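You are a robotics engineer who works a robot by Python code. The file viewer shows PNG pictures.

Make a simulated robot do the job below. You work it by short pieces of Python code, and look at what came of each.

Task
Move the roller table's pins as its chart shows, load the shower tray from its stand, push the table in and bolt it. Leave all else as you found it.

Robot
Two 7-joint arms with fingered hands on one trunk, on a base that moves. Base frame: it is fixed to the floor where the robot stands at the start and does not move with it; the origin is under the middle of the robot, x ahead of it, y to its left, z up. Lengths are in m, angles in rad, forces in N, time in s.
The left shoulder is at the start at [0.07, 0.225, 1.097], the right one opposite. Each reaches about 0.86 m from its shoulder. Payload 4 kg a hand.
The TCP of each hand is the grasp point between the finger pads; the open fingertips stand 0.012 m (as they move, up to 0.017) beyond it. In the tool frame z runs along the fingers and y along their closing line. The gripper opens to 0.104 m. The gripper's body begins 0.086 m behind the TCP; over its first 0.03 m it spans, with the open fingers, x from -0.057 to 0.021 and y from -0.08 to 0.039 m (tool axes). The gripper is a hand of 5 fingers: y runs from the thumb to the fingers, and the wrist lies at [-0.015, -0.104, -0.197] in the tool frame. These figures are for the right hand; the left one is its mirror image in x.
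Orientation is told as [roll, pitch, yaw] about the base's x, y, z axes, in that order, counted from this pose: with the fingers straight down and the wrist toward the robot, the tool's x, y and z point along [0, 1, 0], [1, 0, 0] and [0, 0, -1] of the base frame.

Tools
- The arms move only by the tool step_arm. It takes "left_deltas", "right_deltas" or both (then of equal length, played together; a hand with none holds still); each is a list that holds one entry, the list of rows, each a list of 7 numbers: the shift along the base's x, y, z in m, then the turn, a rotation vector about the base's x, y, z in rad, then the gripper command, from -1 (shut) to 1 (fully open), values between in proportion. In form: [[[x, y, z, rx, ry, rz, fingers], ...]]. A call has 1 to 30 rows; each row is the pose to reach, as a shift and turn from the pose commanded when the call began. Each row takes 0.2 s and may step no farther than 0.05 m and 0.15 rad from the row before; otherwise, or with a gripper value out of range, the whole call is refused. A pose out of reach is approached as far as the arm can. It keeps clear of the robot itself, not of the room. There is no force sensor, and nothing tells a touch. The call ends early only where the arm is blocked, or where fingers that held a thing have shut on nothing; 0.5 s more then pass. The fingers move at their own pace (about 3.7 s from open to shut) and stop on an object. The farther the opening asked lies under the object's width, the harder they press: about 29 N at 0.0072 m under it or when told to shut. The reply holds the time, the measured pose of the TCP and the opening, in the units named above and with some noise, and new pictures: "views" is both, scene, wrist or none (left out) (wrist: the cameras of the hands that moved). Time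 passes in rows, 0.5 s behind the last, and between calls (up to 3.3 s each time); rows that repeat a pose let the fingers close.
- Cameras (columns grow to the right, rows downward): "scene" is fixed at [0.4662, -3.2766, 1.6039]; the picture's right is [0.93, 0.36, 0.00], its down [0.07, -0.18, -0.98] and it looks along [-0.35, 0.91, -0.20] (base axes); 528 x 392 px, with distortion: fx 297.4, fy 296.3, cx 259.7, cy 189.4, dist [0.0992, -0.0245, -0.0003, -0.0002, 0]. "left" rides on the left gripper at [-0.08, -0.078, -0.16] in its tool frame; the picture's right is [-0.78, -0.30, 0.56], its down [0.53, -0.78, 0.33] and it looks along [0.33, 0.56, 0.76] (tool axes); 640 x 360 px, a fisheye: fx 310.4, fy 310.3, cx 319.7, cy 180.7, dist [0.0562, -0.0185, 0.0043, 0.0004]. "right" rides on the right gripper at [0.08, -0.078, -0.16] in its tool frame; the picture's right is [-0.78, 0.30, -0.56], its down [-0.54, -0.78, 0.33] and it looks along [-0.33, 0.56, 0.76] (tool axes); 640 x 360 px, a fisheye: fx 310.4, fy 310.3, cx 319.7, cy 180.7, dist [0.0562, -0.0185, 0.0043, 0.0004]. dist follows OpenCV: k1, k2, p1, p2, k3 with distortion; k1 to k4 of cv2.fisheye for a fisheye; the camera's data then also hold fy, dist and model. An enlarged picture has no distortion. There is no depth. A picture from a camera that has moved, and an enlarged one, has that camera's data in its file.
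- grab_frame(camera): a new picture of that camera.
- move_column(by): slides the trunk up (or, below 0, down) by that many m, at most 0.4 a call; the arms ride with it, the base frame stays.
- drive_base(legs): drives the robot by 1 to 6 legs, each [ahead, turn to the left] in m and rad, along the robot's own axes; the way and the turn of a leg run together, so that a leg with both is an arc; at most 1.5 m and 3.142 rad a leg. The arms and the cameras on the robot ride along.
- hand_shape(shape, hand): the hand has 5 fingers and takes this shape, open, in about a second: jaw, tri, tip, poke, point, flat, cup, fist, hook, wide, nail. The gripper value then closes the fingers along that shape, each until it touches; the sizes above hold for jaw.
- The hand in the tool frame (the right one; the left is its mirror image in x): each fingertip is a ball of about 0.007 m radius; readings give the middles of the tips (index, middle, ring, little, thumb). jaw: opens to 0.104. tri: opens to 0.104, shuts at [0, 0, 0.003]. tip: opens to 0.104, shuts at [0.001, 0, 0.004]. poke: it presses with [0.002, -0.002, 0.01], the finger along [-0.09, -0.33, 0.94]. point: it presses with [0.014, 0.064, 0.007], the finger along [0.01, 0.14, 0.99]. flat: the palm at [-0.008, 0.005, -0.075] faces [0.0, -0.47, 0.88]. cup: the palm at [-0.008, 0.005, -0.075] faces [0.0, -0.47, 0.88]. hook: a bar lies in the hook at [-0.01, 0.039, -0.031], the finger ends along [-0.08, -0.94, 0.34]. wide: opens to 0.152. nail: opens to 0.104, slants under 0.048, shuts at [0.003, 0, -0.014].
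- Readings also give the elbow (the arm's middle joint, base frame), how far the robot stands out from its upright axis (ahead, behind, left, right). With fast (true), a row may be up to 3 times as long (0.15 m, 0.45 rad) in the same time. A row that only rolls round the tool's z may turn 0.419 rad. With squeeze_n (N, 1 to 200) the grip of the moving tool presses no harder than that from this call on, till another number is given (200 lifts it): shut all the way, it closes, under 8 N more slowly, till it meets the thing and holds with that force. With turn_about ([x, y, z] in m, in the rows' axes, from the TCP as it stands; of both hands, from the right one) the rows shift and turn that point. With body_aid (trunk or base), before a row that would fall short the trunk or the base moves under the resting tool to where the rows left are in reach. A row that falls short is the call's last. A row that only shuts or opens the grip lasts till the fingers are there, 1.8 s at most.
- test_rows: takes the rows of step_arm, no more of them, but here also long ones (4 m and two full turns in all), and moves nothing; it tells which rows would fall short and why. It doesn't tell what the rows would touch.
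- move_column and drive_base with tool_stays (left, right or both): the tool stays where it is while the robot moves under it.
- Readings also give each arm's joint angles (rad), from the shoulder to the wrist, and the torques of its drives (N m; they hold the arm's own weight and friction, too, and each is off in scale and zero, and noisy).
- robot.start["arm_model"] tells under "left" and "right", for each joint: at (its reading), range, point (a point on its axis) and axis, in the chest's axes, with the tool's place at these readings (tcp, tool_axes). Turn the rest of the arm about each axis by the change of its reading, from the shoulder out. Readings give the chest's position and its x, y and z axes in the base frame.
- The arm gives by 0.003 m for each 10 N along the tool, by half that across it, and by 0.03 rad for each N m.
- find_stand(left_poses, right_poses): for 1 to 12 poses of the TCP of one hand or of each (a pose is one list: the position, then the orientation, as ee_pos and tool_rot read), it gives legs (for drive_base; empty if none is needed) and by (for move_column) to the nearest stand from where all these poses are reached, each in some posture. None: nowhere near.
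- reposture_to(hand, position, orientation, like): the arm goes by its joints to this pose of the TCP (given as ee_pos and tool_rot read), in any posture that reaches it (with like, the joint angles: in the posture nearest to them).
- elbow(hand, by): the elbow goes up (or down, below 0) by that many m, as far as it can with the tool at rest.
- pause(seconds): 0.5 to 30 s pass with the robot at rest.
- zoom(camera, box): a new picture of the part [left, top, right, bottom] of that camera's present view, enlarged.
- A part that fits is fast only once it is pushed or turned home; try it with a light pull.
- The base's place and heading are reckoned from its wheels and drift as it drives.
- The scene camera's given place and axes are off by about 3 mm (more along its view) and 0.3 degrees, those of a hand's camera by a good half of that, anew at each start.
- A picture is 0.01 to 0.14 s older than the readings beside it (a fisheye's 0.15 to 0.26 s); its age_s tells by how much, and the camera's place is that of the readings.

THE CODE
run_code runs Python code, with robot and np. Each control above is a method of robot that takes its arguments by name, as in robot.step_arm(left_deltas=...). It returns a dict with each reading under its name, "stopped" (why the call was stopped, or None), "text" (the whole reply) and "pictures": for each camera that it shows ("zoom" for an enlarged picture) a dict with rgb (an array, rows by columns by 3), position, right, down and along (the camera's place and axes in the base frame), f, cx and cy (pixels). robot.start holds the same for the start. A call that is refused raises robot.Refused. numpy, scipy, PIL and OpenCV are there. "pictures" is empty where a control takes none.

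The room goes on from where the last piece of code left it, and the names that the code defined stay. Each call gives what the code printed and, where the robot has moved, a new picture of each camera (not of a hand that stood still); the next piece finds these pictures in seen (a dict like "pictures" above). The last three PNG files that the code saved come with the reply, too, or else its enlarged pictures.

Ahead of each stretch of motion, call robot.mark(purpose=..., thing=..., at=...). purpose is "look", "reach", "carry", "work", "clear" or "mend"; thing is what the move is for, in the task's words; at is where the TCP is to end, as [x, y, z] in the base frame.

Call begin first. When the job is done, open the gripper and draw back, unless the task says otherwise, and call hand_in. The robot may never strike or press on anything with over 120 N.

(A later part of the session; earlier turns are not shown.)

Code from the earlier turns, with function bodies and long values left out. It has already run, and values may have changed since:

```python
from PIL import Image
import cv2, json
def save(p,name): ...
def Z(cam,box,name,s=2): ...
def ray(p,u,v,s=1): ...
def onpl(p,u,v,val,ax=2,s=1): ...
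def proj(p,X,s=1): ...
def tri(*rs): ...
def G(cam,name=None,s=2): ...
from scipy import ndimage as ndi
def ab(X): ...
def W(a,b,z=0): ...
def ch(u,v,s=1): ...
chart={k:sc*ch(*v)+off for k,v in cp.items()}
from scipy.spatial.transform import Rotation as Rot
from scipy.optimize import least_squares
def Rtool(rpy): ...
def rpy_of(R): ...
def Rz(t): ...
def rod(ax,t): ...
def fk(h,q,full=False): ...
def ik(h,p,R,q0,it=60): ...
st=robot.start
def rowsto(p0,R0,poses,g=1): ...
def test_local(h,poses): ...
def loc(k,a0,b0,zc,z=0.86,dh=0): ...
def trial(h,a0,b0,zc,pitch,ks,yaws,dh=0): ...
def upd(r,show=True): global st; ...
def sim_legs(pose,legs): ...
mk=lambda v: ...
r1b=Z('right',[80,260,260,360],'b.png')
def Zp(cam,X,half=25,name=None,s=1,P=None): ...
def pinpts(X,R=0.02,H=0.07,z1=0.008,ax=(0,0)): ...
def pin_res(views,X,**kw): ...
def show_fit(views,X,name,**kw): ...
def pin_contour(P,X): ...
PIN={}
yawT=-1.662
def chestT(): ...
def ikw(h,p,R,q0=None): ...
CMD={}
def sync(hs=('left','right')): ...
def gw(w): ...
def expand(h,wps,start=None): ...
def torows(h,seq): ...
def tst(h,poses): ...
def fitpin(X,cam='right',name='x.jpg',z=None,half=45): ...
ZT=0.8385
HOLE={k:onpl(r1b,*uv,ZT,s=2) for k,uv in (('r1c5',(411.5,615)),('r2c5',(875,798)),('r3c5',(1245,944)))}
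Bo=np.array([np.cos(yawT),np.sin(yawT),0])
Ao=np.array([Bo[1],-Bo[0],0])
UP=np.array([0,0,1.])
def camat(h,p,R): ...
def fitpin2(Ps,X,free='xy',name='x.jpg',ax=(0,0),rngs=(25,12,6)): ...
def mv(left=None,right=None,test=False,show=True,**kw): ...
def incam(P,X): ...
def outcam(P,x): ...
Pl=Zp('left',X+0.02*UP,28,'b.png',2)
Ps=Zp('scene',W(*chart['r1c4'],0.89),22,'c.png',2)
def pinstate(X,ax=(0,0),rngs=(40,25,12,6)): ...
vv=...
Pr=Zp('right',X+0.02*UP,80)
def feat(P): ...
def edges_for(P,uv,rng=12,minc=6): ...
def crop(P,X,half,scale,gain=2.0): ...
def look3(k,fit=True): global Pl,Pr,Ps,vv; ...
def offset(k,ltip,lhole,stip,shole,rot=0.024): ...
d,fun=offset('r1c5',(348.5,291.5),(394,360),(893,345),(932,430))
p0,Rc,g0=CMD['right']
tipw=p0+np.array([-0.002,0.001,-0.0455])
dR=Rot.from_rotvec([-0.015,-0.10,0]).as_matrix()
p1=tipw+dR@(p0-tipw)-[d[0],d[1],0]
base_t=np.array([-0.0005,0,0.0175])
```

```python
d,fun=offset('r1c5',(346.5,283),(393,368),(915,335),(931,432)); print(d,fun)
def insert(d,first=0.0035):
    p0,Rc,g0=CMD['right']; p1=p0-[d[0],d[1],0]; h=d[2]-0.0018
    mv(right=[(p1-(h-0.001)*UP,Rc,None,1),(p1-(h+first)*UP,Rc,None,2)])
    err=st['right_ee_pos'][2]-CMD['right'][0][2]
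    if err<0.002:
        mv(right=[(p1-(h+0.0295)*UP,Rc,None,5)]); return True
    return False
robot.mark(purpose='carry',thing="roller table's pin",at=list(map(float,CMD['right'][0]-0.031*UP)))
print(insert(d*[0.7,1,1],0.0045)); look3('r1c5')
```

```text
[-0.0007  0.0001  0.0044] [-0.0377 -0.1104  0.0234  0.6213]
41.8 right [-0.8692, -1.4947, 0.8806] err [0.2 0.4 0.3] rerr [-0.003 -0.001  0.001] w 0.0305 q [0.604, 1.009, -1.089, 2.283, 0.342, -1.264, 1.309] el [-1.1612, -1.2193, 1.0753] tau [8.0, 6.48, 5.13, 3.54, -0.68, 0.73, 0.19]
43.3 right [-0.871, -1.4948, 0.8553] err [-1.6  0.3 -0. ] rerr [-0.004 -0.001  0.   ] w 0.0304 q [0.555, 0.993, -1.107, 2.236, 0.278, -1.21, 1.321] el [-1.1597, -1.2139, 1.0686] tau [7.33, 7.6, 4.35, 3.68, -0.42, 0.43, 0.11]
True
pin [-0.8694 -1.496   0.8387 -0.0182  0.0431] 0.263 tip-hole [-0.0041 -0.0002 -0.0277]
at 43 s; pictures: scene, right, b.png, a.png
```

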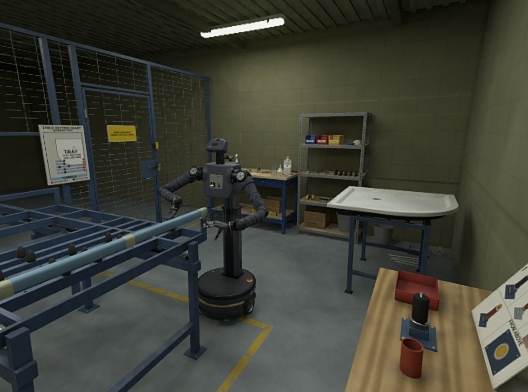

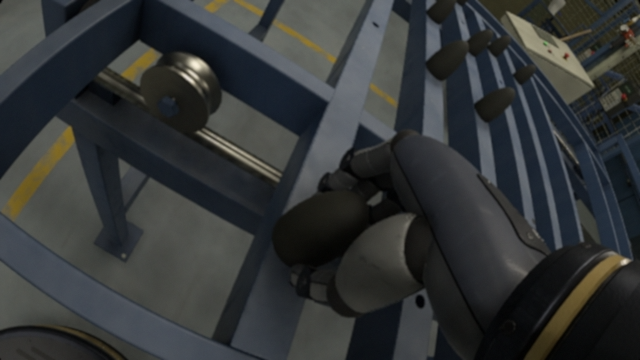

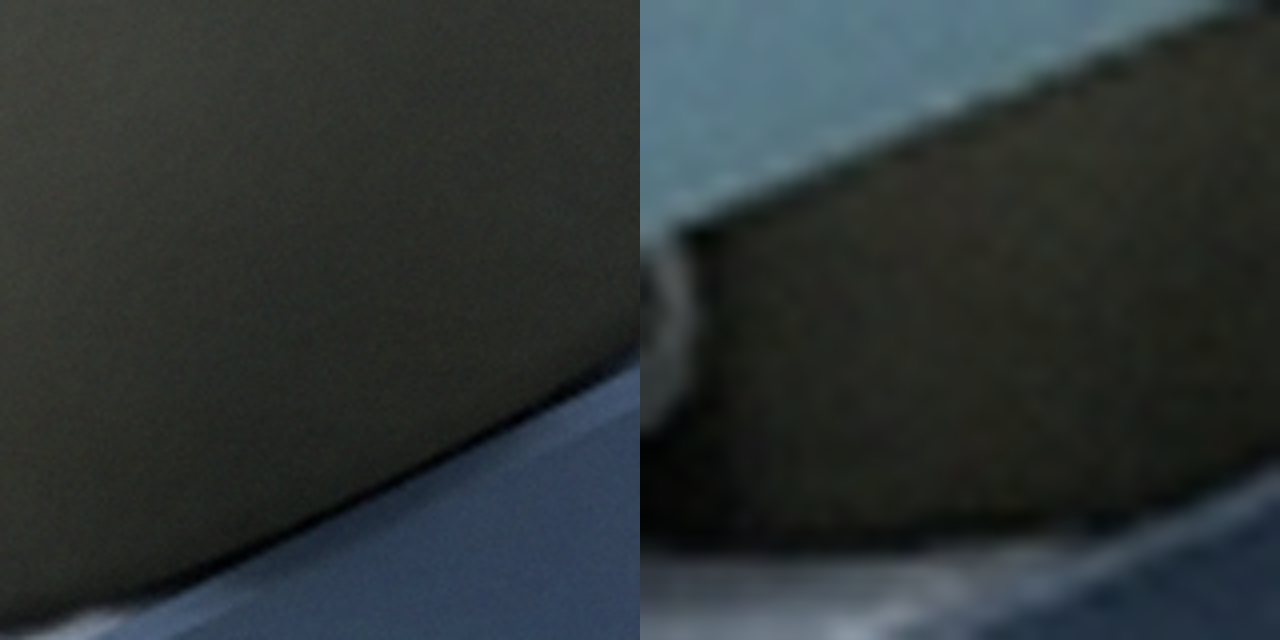

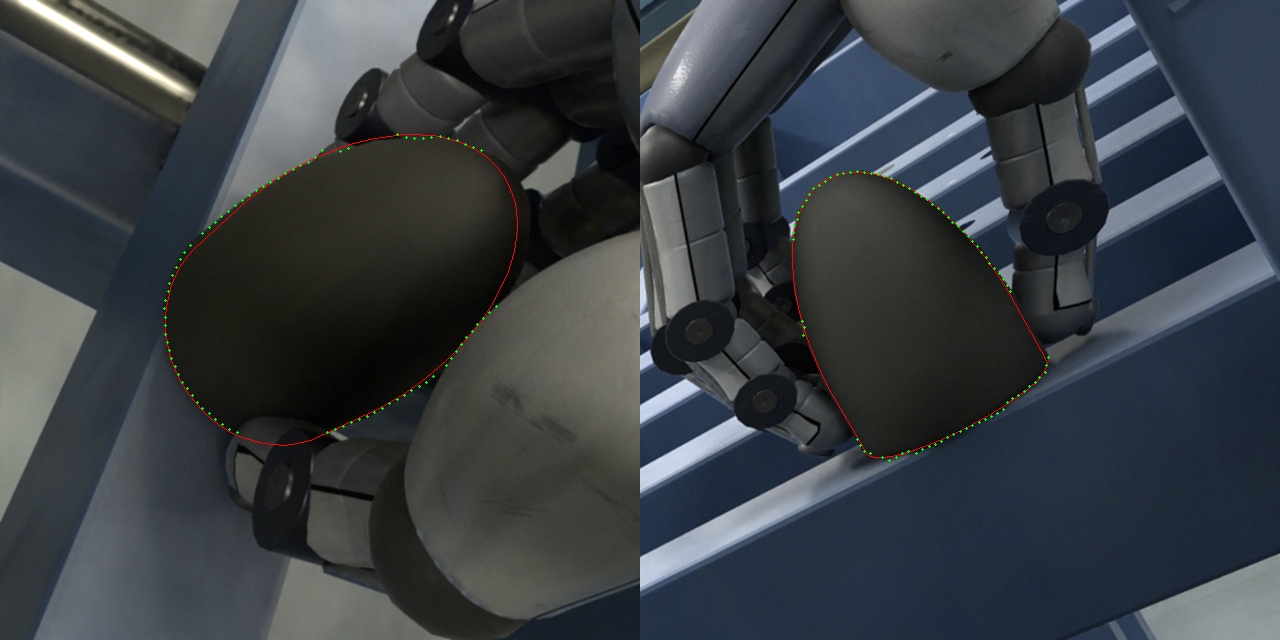

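```python
def drive(legs,**kw):
    b0=np.array(st['robot x, y, heading'])
    r=robot.drive_base(legs=[[float(a),float(b)] for a,b in legs],**kw); upd(r)
    extra={k:v for k,v in r.items() if k not in robot.start and 'allow a turn' not in k}
    if extra: print('EXTRA',extra)
    sync(); return r
p0,Rc,g0=CMD['right']
robot.mark(purpose='clear',thing="roller table's pin",at=list(map(float,p0+0.095*UP)))
mv(right=[(p0,Rc,gw(0.064),1),(p0+0.095*UP,Rc,None,3)])
Rv=Rtool([0,-0.04,yawT])
robot.mark(purpose='reach',thing="roller table's pin",at=list(map(float,PIN['r2c4']+0.019*UP)))
mv(right=[(PIN['r2c4']+0.11*UP-0.065*Bo,Rv,None,7)])
drive([[0.065,0]])
Pr=Zp('right',PIN['r2c4']+0.03*UP,60); Pl2=Zp('left',PIN['r2c4']+0.03*UP,30)
v,e=fitpin2([Pr],np.r_[PIN['r2c4'][:2],ZT],'xy',name='a.png',rngs=(40,25,12,6)); print(v,e,PIN['r2c4'])
print(fitpin2([Pr,Pl2],v[:3],'xyz',name='b.png'))
```

```text
45.6 right [-0.8702, -1.4941, 0.9501] err [-0.8  1.  -0.2] rerr [-0.005  0.001  0.001] w 0.0645 q [0.742, 1.035, -1.009, 2.389, 0.541, -1.407, 1.278] el [-1.168, -1.2331, 1.0983] tau [8.65, 6.27, 4.67, 1.99, -0.43, 0.53, 0.12]
47.5 right [-1.0099, -1.7693, 0.9468] err [-2.   0.5 -1.4] rerr [ 0.004 -0.003 -0.002] w 0.0645 q [1.112, 0.665, -0.981, 1.155, 0.846, -1.052, 0.454] el [-1.0889, -1.356, 1.1176] tau [16.17, 4.98, 4.87, 2.82, -0.17, 1.03, 0.17]
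stopped None t 49.0 base [-0.6622, -1.128, -1.621] chest [-0.6595, -1.1283, 1.2271]
left [-0.4593, -1.6922, 0.9207] [0.001, -0.799, -2.763] w 0.1039 q [0.307, 0.709, -0.23, 1.398, 2.152, -1.086, -1.475] el [-0.232, -1.319, 0.9907] tau [11.68, 12.58, 4.67, 5.21, 1.3, 0.1, 0.0]
right [-1.0103, -1.8343, 0.9469] [-0.001, -0.038, -1.66] w 0.0645 q [1.11, 0.663, -0.983, 1.155, 0.841, -1.049, 0.459] el [-1.092, -1.4203, 1.1173] tau [16.82, 4.69, 5.24, 2.97, -0.12, 0.9, 0.19]
[-1.0152 -1.8315  0.8385  0.      0.    ] 0.197 [-1.0138 -1.8345  0.8382]
(array([-1.0133, -1.8307,  0.843 ,  0.    ,  0.    ]), 0.215)
at 49 s; pictures: scene, right, left, a.png, b.png
```

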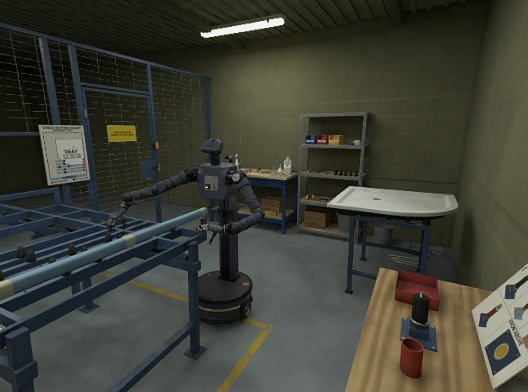

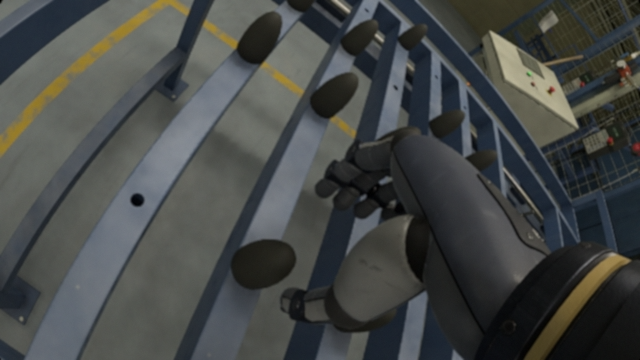

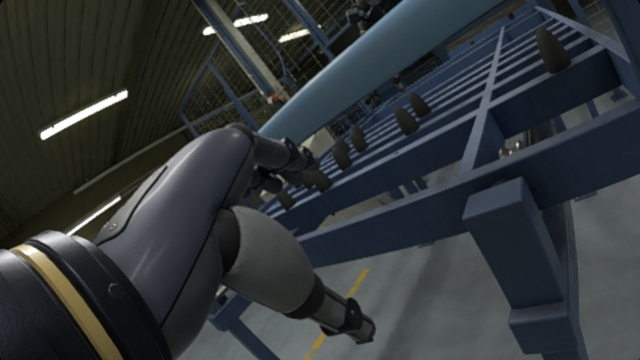

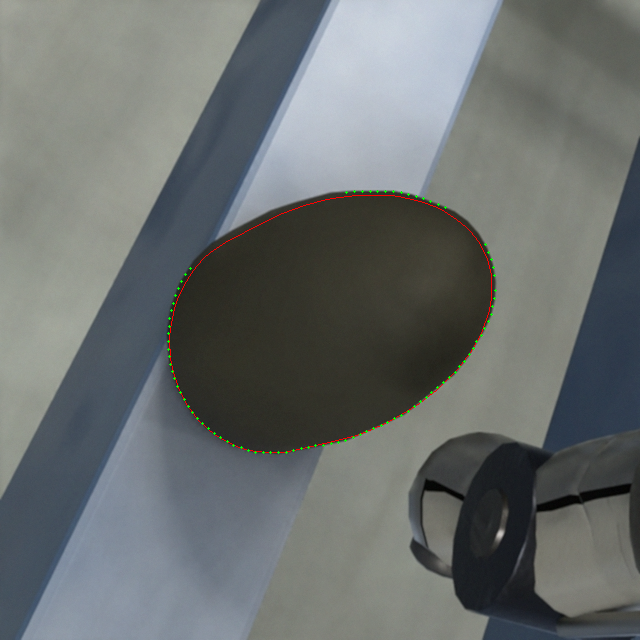

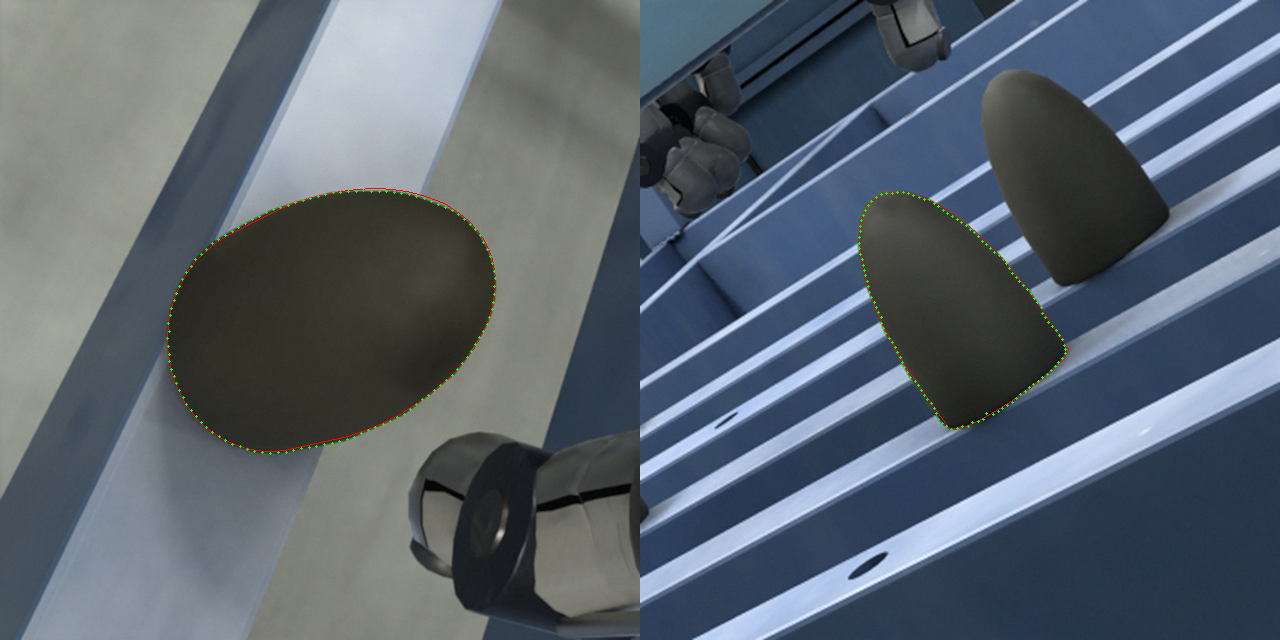

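```python
def pick(X,R,dest):
    gp=np.r_[X[:2],ZT+0.019]+R[:,0]*0.0007-R[:,2]*[0.003,0.003,0]
    mv(right=[(gp+0.07*UP,R,None,1),(gp+0.012*UP,R,None,2),(gp,R,None,1),(gp,R,-1,1)],squeeze_n=12)
    w=st['right_gripper_width']
    assert 0.025<w<0.036,w
    robot.mark(purpose='carry',thing="roller table's pin",at=list(map(float,HOLE[dest]+0.019*UP)))
    mv(right=[(gp+0.036*UP,R,None,4)])
    X=np.r_[X[:2],ZT+0.036]
    Pr=Zp('right',X+0.02*UP,80); Pl2=Zp('left',X+0.02*UP,30)
    vv,e=fitpin2([Pr,Pl2],X,'xyzab',name='a.png'); print('pin',vv,e)
    return vv
vv=pick(np.array([-1.0147,-1.8315]),Rv,'r2c5')
```

```text
52.1 right [-1.0135, -1.8314, 0.8573] err [ 0.5  0.  -0.2] rerr [0.002 0.001 0.002] w 0.0334 q [0.986, 0.611, -0.99, 1.03, 0.787, -0.866, 0.442] el [-1.076, -1.4148, 1.0794] tau [16.39, 5.05, 4.84, 3.1, -0.07, 1.04, 0.15]
53.3 right [-1.0142, -1.8311, 0.8923] err [-0.2  0.3 -1.2] rerr [0.002 0.001 0.002] w 0.0319 q [1.023, 0.642, -0.97, 1.1, 0.801, -0.948, 0.447] el [-1.0833, -1.4142, 1.093] tau [17.16, 4.75, 5.31, 2.87, -0.04, 0.99, 0.13]
pin [-1.0124 -1.8327  0.8746  0.0187  0.0158] 0.15
at 53 s; pictures: scene, right, a.png
```

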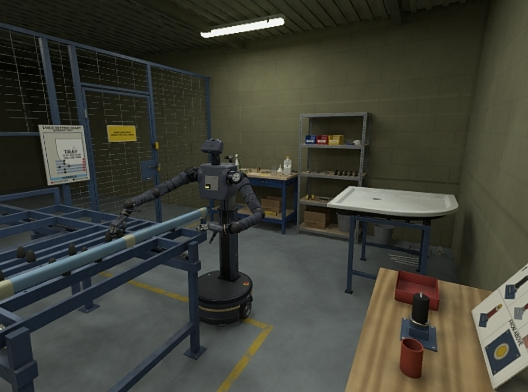

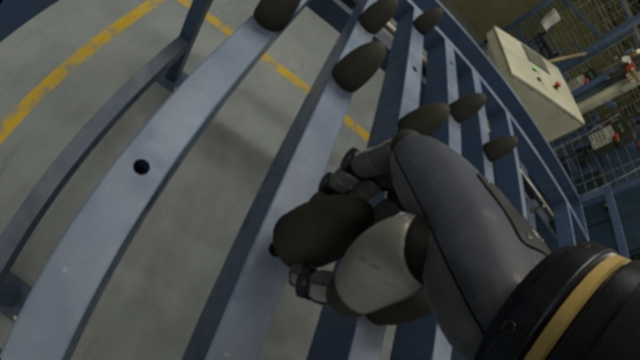

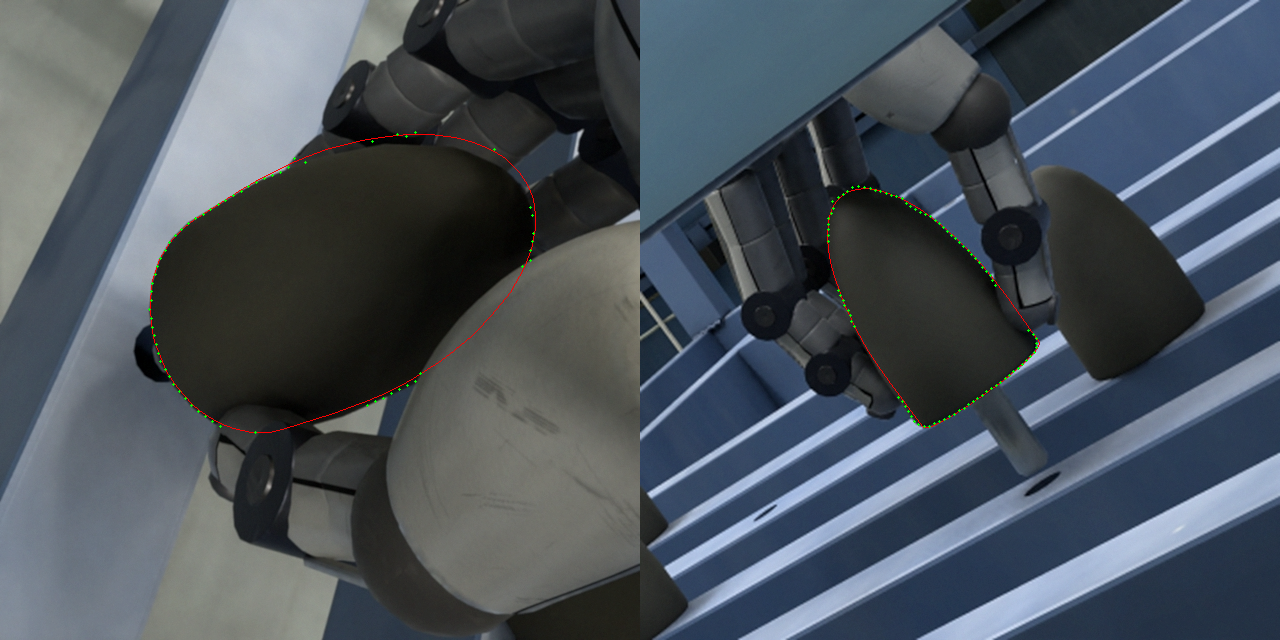

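```python
Hs_=np.array([-1.0147,-1.8315,ZT])
Prs=crop(Zp('right',Hs_,25),Hs_,80,4,3.0); Pls=crop(Zp('left',Hs_,25),Hs_+0.004*UP,80,4)
Image.fromarray(np.hstack([Pls['rgb'],Prs['rgb']])).save('c.png')
p0,Rc,g0=CMD['right']
HOLE['r2c5']=onpl(r1b,875,798,ZT,s=2)+[-0.002,0.0025,0]
HOLE['r3c5']=onpl(r1b,1245,944,ZT,s=2)+[-0.002,0.0025,0]
tg=p0+HOLE['r2c5']-Hs_-0.003*UP
path=[(p0+0.012*UP-0.03*Bo,Rc,None,1),(tg+0.015*UP+0.02*Bo,Rc,None,8),(tg,Rc,None,2)]
RL=Rtool([0,-0.8,yawT-1.45]); pL=W(-0.2,0.16,0.92)
t=tst('right',[(w[0],w[1]) for w in path]+[(tg-0.036*UP,Rc)])+tst('left',[(pL,RL)]); print(t)
C=camat('left',pL,RL); print(ab(C['position']),proj(C,[HOLE['r2c5'],HOLE['r3c5']]))
def look3(k):
    global Pr,Pl,Ps
    Pl=crop(Zp('left',HOLE[k]+0.01*UP,25),HOLE[k]+0.006*UP,80,4); Ps=crop(Zp('scene',W(*chart[k],0.85),20),W(*chart[k],0.85),20,16)
    Pr=crop(Zp('right',HOLE[k],25),HOLE[k],80,4,3.0)
    Image.fromarray(np.hstack([Pl['rgb'],Pr['rgb']])).save('a.png'); Image.fromarray(Ps['rgb']).save('b.png')
if 'short' not in t:
    mv(right=path,left=[(pL,RL,None,10)]); look3('r2c5')
```

```text
every row is in reachleft hand would fall short: row 1 (row 1: the arm is stretched; short by 0.038 m and 0.105 rad; no clear posture reaches the last pose from here; it does with the base 0.1 m ahead and 0.0 to the left and the trunk moved by -0.15; it does with the tool turned by [-0.244, -0.384, 0.262] rad about the base axes; with body_aid the robot looks for a place from which the rows are in reach)
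[-0.3558  0.0564  0.9755] [[522.8815  65.5634]
 [508.2068  64.4044]]
at 53 s; pictures: scene, c.png
```

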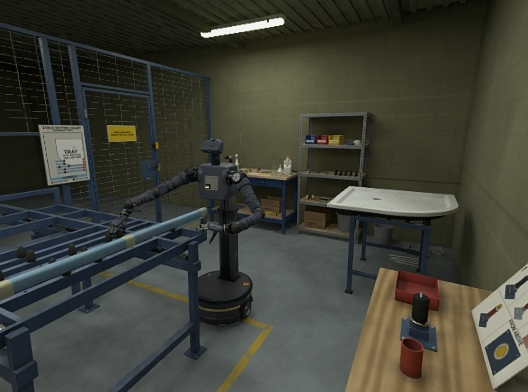

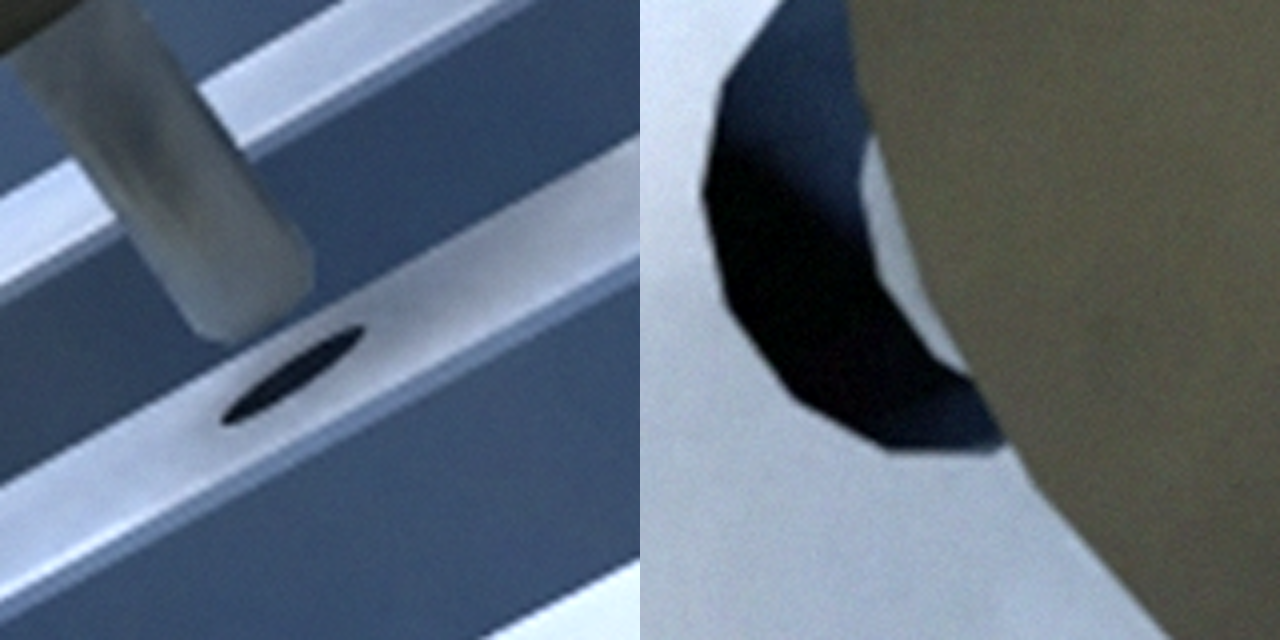

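```python
def circ(P,pts,z,R=None):
    X=np.array([onpl(P,u-640,v,z)[:2] for u,v in pts]); c0=X.mean(0)+0.004*(X.mean(0)-P['position'][:2])/np.linalg.norm(X.mean(0)-P['position'][:2])
    if R is None:
        s=least_squares(lambda c:np.linalg.norm(X-c[:2],axis=1)-c[2],np.r_[c0,0.006],x_scale=0.001,gtol=1e-15,xtol=1e-15)
    else: s=least_squares(lambda c:np.linalg.norm(X-c,axis=1)-R,c0,x_scale=0.001,gtol=1e-15,xtol=1e-15)
    return s.x
hp=[(780,2),(722,82),(701,192),(725,305),(793,398),(888,451),(1000,450)]; sp=[(872,135),(860,185),(878,275),(935,355),(968,375)]
print(circ(Prs,hp,ZT),circ(Prs,sp,ZT+0.0066),circ(Prs,sp,ZT+0.0066,0.005)-circ(Prs,hp,ZT,0.006))
mv(right=path); look3('r2c5')
```

```text
[-1.013  -1.834   0.0061] [-1.0126 -1.8323  0.0043] [-0.0003  0.001 ]
56.0 right [-0.9823, -1.4843, 0.8905] err [ 0.4 -1.  -0. ] rerr [0.001 0.001 0.002] w 0.0321 q [0.391, 1.497, -1.014, 2.456, 0.312, -1.002, 1.381] el [-1.2158, -1.1915, 1.1919] tau [5.08, 10.47, 4.58, 2.61, -0.44, 0.37, 0.12]
at 56 s; pictures: scene, right, a.png, b.png
```

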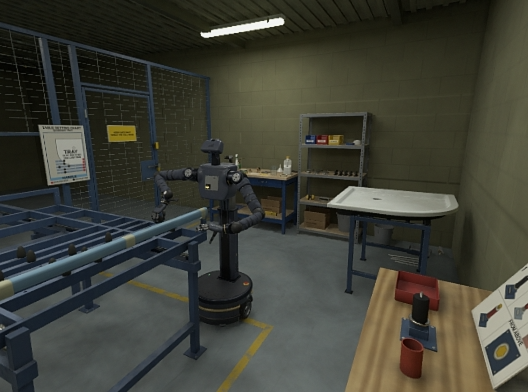

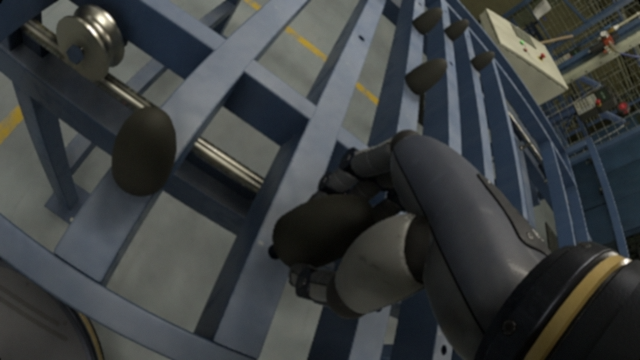

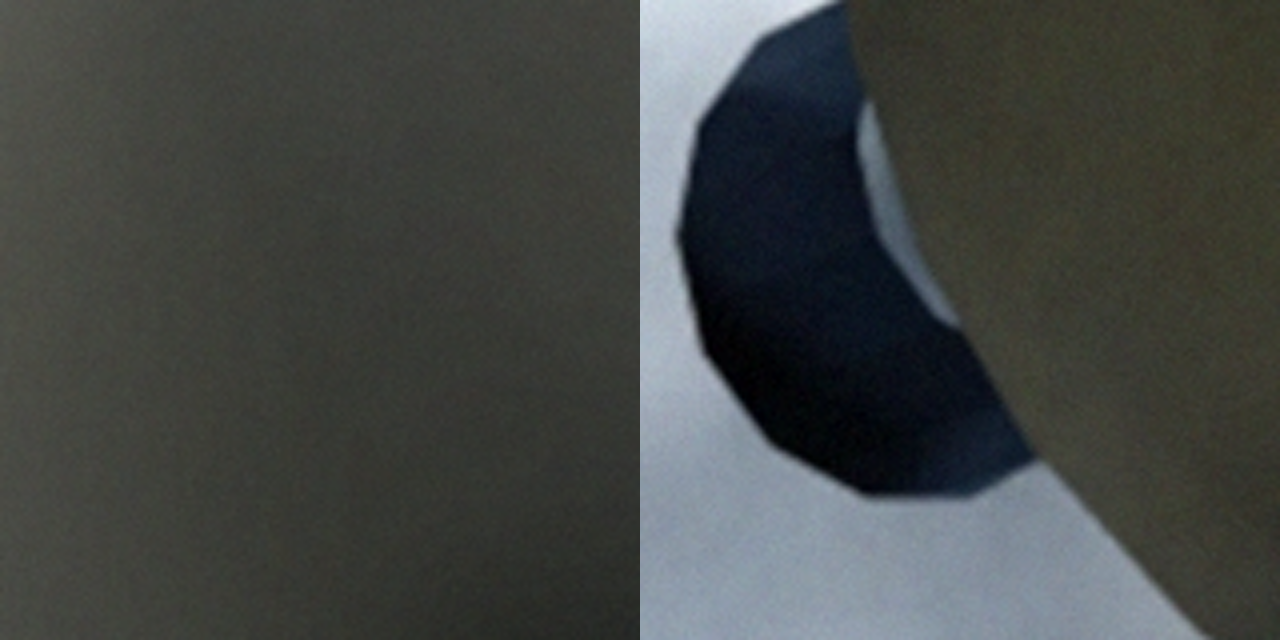

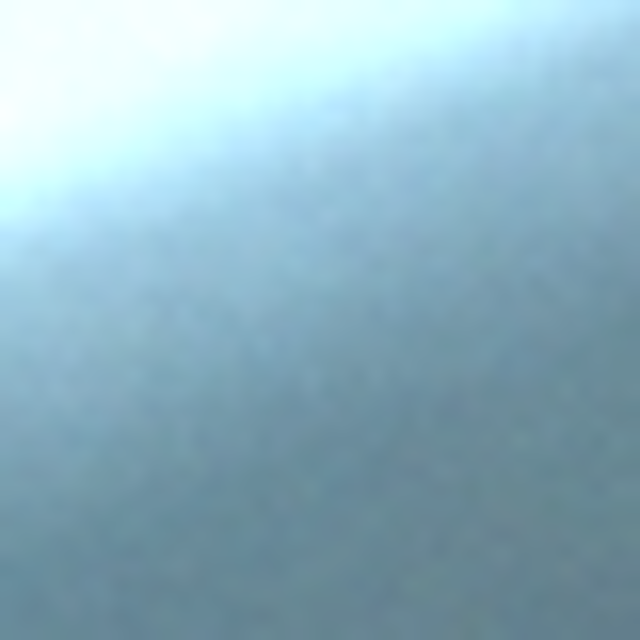

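```python
hp2=[(760,40),(698,125),(676,237),(702,350),(770,443),(867,498),(970,497)]; sp2=[(870,100),(856,140),(875,232),(935,315),(958,328)]
print(circ(Prs,hp,ZT)[2],circ(Pr,hp2,ZT)[2])
hc=0.0053
d=np.r_[circ(Pr,sp2,ZT+hc,0.005)-circ(Pr,hp2,ZT,0.006),hc]; print(d)
ok=insert(d,0.0045); print(ok)
if not ok: look3('r2c5')
```

```text
0.006143475223143939 0.006153256728141888
[-0.0007 -0.0016  0.0053]
56.9 right [-0.9822, -1.4822, 0.8861] err [-0.2 -0.5  3.6] rerr [-0.001 -0.001  0.003] w 0.0324 q [0.377, 1.494, -1.023, 2.449, 0.281, -0.995, 1.395] el [-1.215, -1.1884, 1.1906] tau [2.2, 10.6, 2.19, 2.23, 0.0, 0.48, 0.14]
False
at 57 s; pictures: scene, right, a.png, b.png
```

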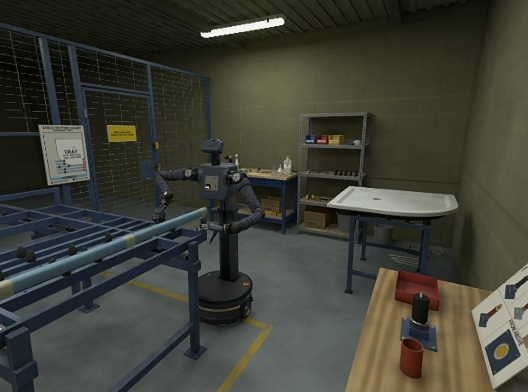

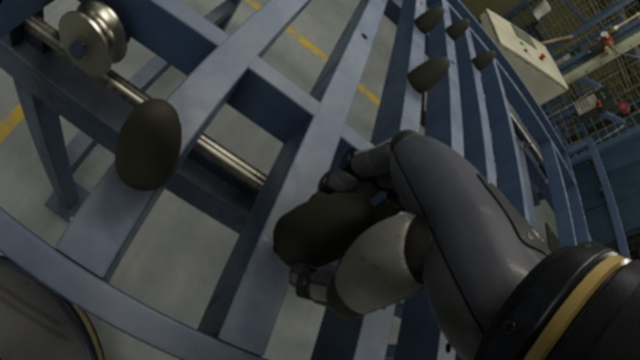

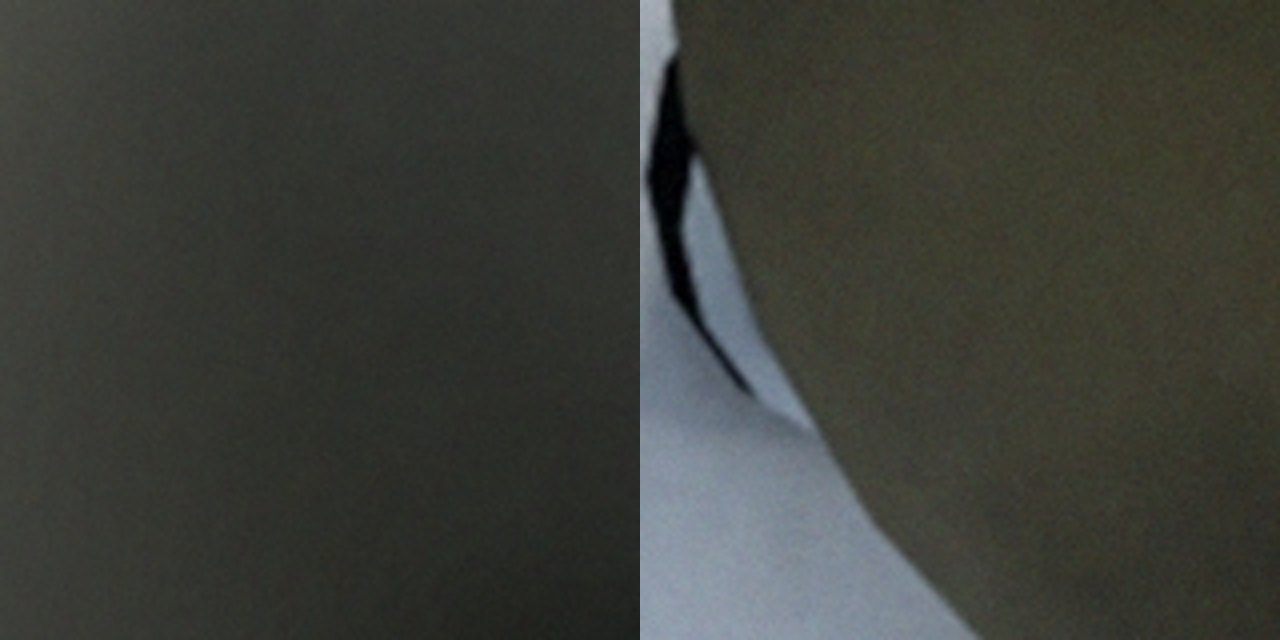

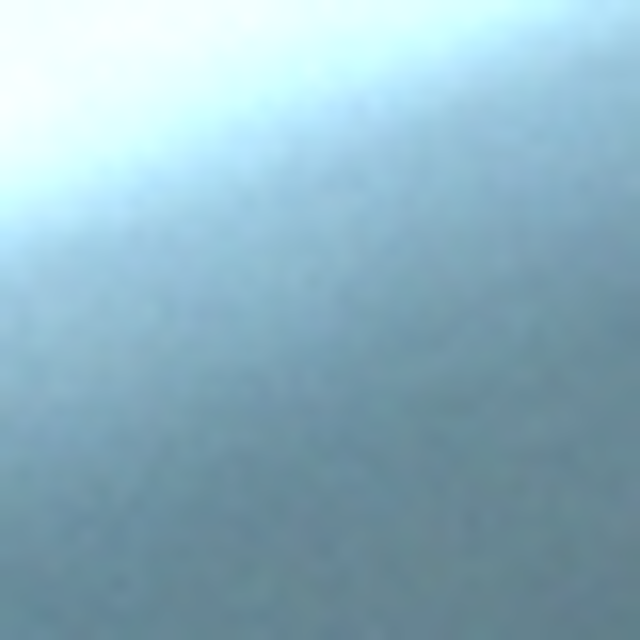

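```python
hp2=[(672,62),(648,178),(672,293),(745,390)]; sp2=[(695,150),(682,230),(700,320),(757,398),(810,432)]
hc=0.0015
d=np.r_[circ(Pr,sp2,ZT+hc,0.005)-circ(Pr,hp2,ZT,0.006),hc]; print(d)
HOLE['r2c5']=np.r_[circ(Pr,hp2,ZT,0.006),ZT]
p0,Rc,g0=CMD['right']
mv(right=[(p0+0.0048*UP-[d[0],d[1],0],Rc,None,2)])
def look3(k,cams='r'):
    global Pr,Pl,Ps
    Pl=crop(Zp('left',HOLE[k]+0.01*UP,25),HOLE[k]+0.006*UP,80,4) if 'l' in cams else None
    Ps=crop(Zp('scene',W(*chart[k],0.85),20),W(*chart[k],0.85),20,16)
    Pr=crop(Zp('right',HOLE[k],25),HOLE[k],80,4,3.0)
    Image.fromarray(np.hstack([(Pl or Ps)['rgb'],Pr['rgb']])).save('a.png')
look3('r2c5')
```

```text
[0.0004 0.0016 0.0015]
57.6 right [-0.9826, -1.4826, 0.8858] err [-0.2  0.7 -1.5] rerr [ 0.002 -0.001  0.003] w 0.0323 q [0.38, 1.497, -1.019, 2.45, 0.297, -0.993, 1.389] el [-1.2169, -1.1905, 1.194] tau [4.5, 10.65, 4.33, 2.52, -0.62, 0.41, 0.16]
at 58 s; pictures: scene, a.png
```

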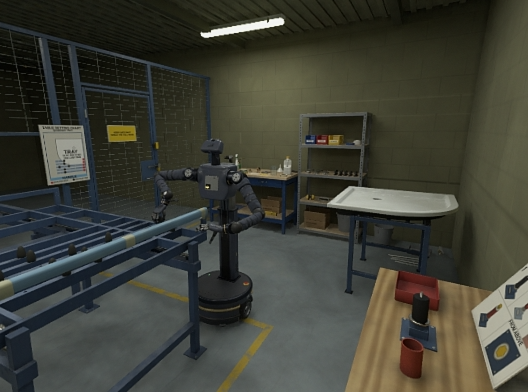

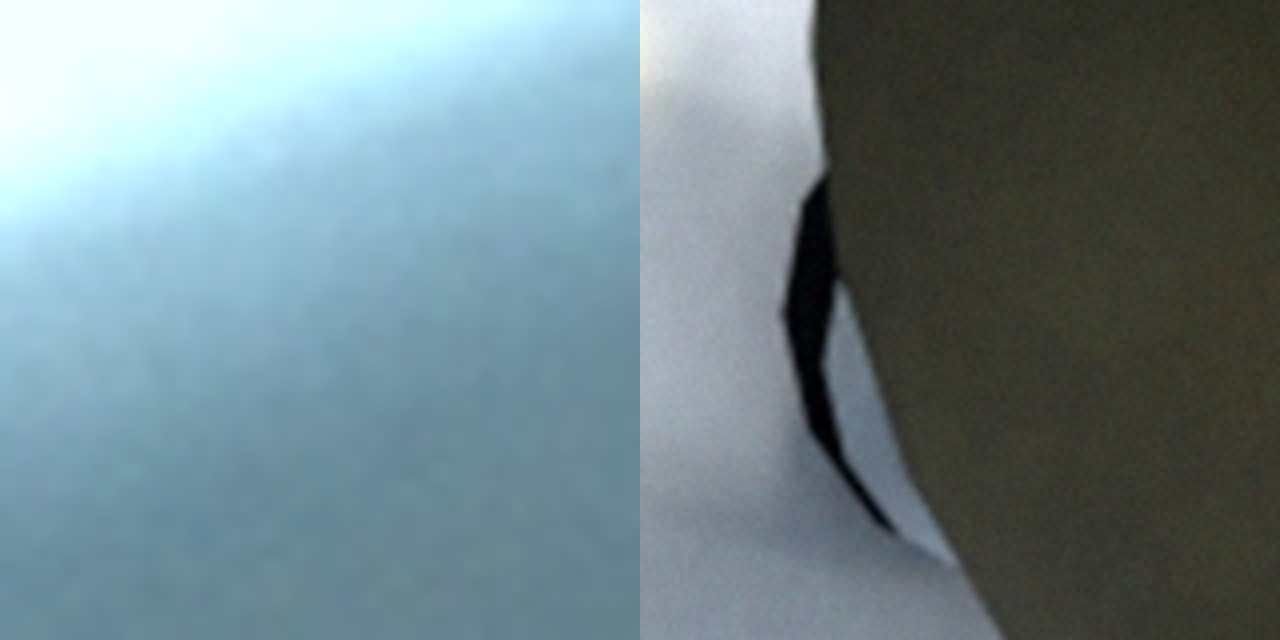

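```python
p0,Rc,g0=CMD['right']
mv(right=[(p0+0.002*UP,Rc,None,1)])
look3('r2c5')
```

```text
58.2 right [-0.9828, -1.4832, 0.8884] err [-0.4  0.1 -0.9] rerr [0.002 0.001 0.004] w 0.0323 q [0.384, 1.501, -1.016, 2.454, 0.304, -0.997, 1.388] el [-1.2162, -1.1915, 1.1917] tau [4.91, 11.58, 4.46, 2.99, -0.47, 0.41, 0.12]
at 58 s; pictures: scene, a.png
```

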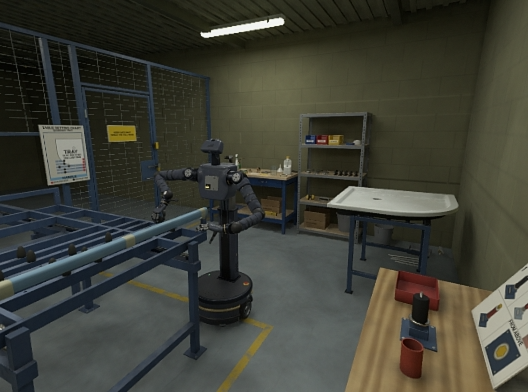

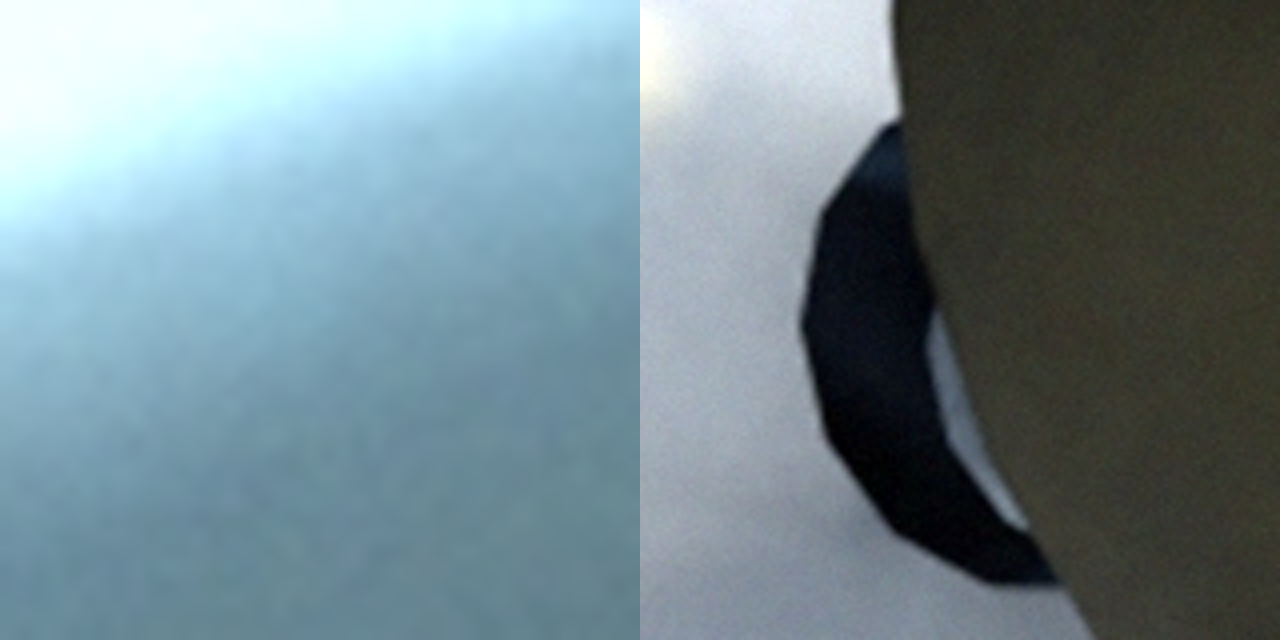

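```python
hp2=[(885,128),(822,213),(800,325),(826,440),(895,533),(990,586),(1058,586)]; sp2=[(936,308),(925,345),(946,440),(1005,520),(1028,533)]
hc=0.0036
d=np.r_[circ(Pr,sp2,ZT+hc,0.005)-circ(Pr,hp2,ZT,0.006),hc]; print(d)
ok=insert(d*[0.7,0.7,1]+[0,0,0.0008],0.004); print(ok)
if not ok: look3('r2c5')
```

```text
[-0.0009  0.0009  0.0036]
59.2 right [-0.981, -1.484, 0.8825] err [ 0.7 -0.1 -0.2] rerr [ 0.002 -0.001  0.004] w 0.0323 q [0.375, 1.485, -1.023, 2.442, 0.283, -0.995, 1.391] el [-1.2172, -1.1928, 1.188] tau [4.3, 10.75, 4.15, 2.68, -0.59, 0.38, 0.17]
60.8 right [-0.9812, -1.4841, 0.8571] err [ 0.5 -0.2 -0.1] rerr [ 0.002 -0.001  0.004] w 0.0323 q [0.335, 1.438, -1.049, 2.384, 0.202, -0.972, 1.414] el [-1.2133, -1.198, 1.1711] tau [5.17, 11.82, 4.37, 3.11, -0.51, 0.37, 0.16]
True
at 61 s; pictures: scene, right
```

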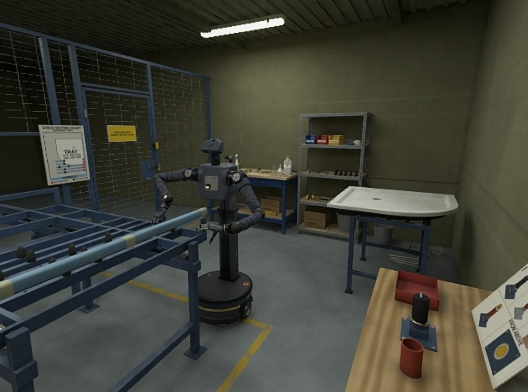

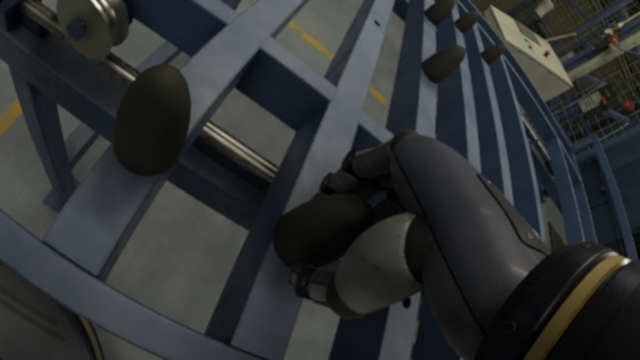

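```python
p0,Rc,g0=CMD['right']; ins2=p0.copy()
PIN['r3c4']=np.array([-1.0147,-1.8315,ZT])+0.115*Ao
HOLE['r3c5']=HOLE['r2c5']+0.115*Ao
Rv3=Rtool([0,-0.04,yawT-0.15])
print(tst('right',[(p0+0.08*UP+0.01*Bo,Rc),(PIN['r3c4']+0.11*UP,Rv3),(PIN['r3c4']+0.019*UP,Rv3),(PIN['r3c4']+0.06*UP,Rv3),(HOLE['r3c5']+0.06*UP,Rv),(HOLE['r3c5']+0.019*UP,Rv)]))
robot.mark(purpose='clear',thing="roller table's pin",at=list(map(float,p0+0.08*UP)))
mv(right=[(p0-0.0005*UP,Rc,gw(0.064),1),(p0+0.078*UP+0.005*Bo,Rc,None,3)])
robot.mark(purpose='reach',thing="roller table's pin",at=list(map(float,PIN['r3c4']+0.019*UP)))
Ph=Zp('right',HOLE['r3c5'],100,'c.png')
mv(right=[(PIN['r3c4']+0.11*UP,Rv3,None,9)])
Pr=Zp('right',PIN['r3c4']+0.03*UP,60); Pl2=Zp('left',PIN['r3c4']+0.03*UP,30)
v,e=fitpin2([Pr],PIN['r3c4'],'xy',name='a.png',rngs=(40,25,12,6)); print(v,e,PIN['r3c4'])
print(fitpin2([Pr,Pl2],v[:3],'xyz',name='b.png'))
```

```text
every row is in reach
63.7 right [-0.9822, -1.4875, 0.932] err [-0.   1.4 -3.2] rerr [ 0.002 -0.001  0.004] w 0.0629 q [0.459, 1.557, -0.925, 2.512, 0.494, -1.037, 1.312] el [-1.2161, -1.1897, 1.2147] tau [3.99, 10.59, 4.16, 1.98, -0.54, 0.41, 0.21]
66.1 right [-1.1258, -1.8164, 0.9491] err [3.4 4.6 0.6] rerr [ 0.001 -0.003  0.001] w 0.0629 q [1.086, 0.78, -0.894, 1.052, 0.887, -1.021, 0.374] el [-1.1216, -1.3958, 1.121] tau [15.25, 6.05, 4.67, 2.95, -0.14, 1.05, 0.19]
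[-1.1265 -1.8217  0.8385  0.      0.    ] 0.193 [-1.1292 -1.821   0.8385]
(array([-1.1269, -1.8219,  0.8376,  0.    ,  0.    ]), 0.172)
at 66 s; pictures: scene, right, c.png, a.png, b.png
```

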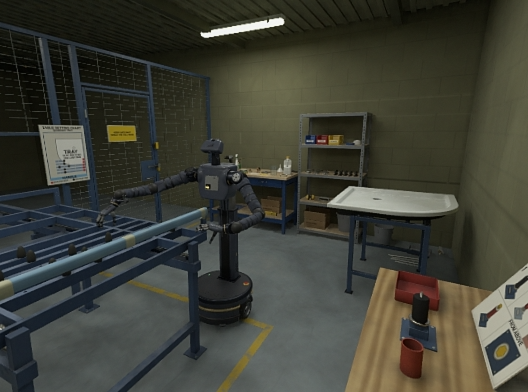

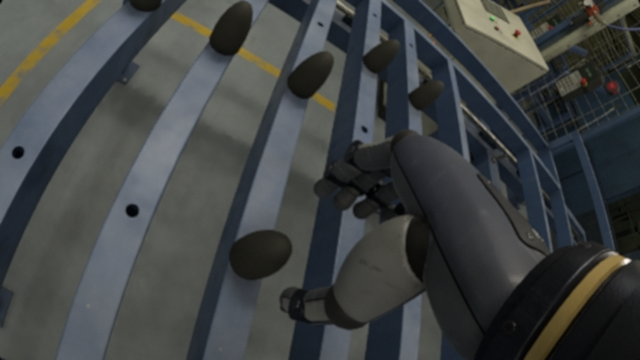

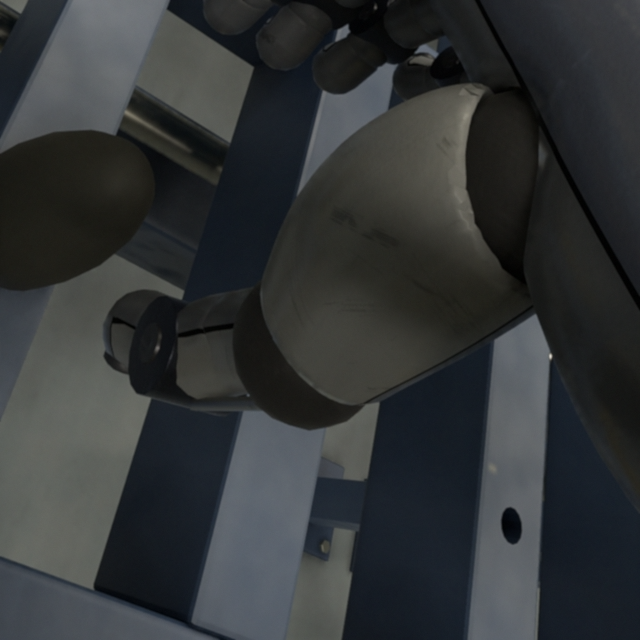

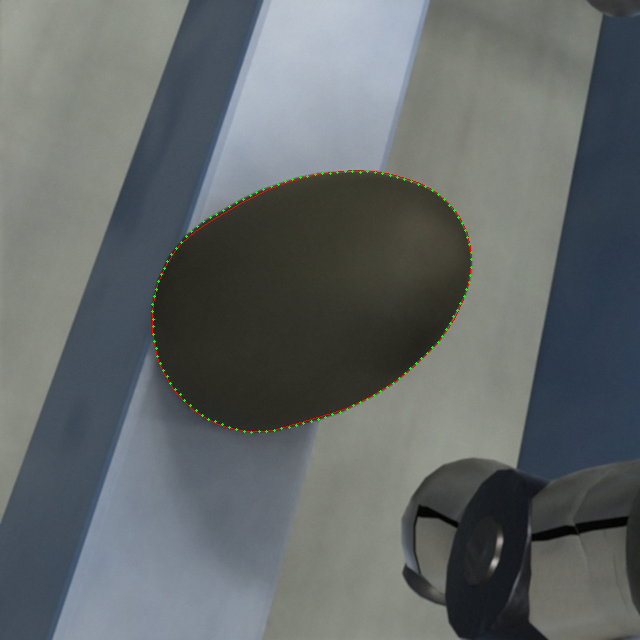

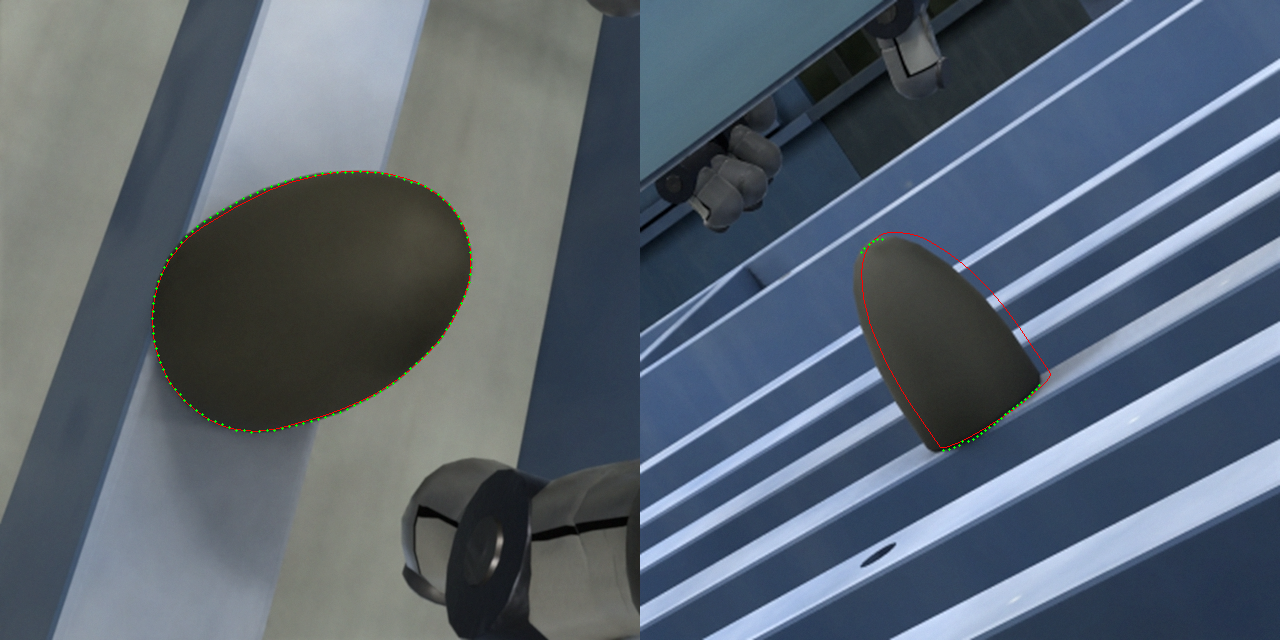

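```python
vv=pick(np.array([-1.127,-1.8225]),Rv3,'r3c5')
assert abs(vv[2]-ZT-0.036)<0.005 and st['right_gripper_width']>0.027
p0,Rc,g0=CMD['right']
tg=np.r_[(ins2+0.114*Ao)[:2],0.889]
mv(right=[(p0+0.012*UP-0.03*Bo,Rc,None,1),(tg+0.016*UP+0.012*Bo,Rv,None,8),(tg+0.004*UP,Rv,None,1),(tg,Rv,None,1)])
look3('r3c5')
```

```text
70.2 right [-1.1265, -1.8224, 0.8563] err [-0.2  0.2 -1.2] rerr [ 0.001 -0.003  0.001] w 0.0315 q [0.984, 0.681, -0.894, 0.86, 0.859, -0.82, 0.321] el [-1.0959, -1.4016, 1.0882] tau [16.21, 6.17, 3.96, 3.24, -0.04, 0.95, 0.18]
71.4 right [-1.1276, -1.8219, 0.896] err [-1.3  0.7  2.5] rerr [ 0.002 -0.001  0.001] w 0.0299 q [1.018, 0.721, -0.878, 0.942, 0.857, -0.906, 0.34] el [-1.1055, -1.3993, 1.1013] tau [16.57, 6.1, 4.79, 2.95, 0.0, 0.99, 0.13]
pin [-1.1273 -1.8248  0.8726  0.0034 -0.0343] 0.166
73.9 right [-1.0955, -1.4744, 0.8887] err [-0.3 -0.9 -0.3] rerr [ 0.003 -0.006  0.   ] w 0.0295 q [0.461, 1.801, -1.176, 2.258, 0.342, -0.504, 1.386] el [-1.2113, -1.1492, 1.2755] tau [3.1, 12.77, 4.88, 0.53, -0.16, 0.39, 0.14]
at 74 s; pictures: scene, right, a.png
```

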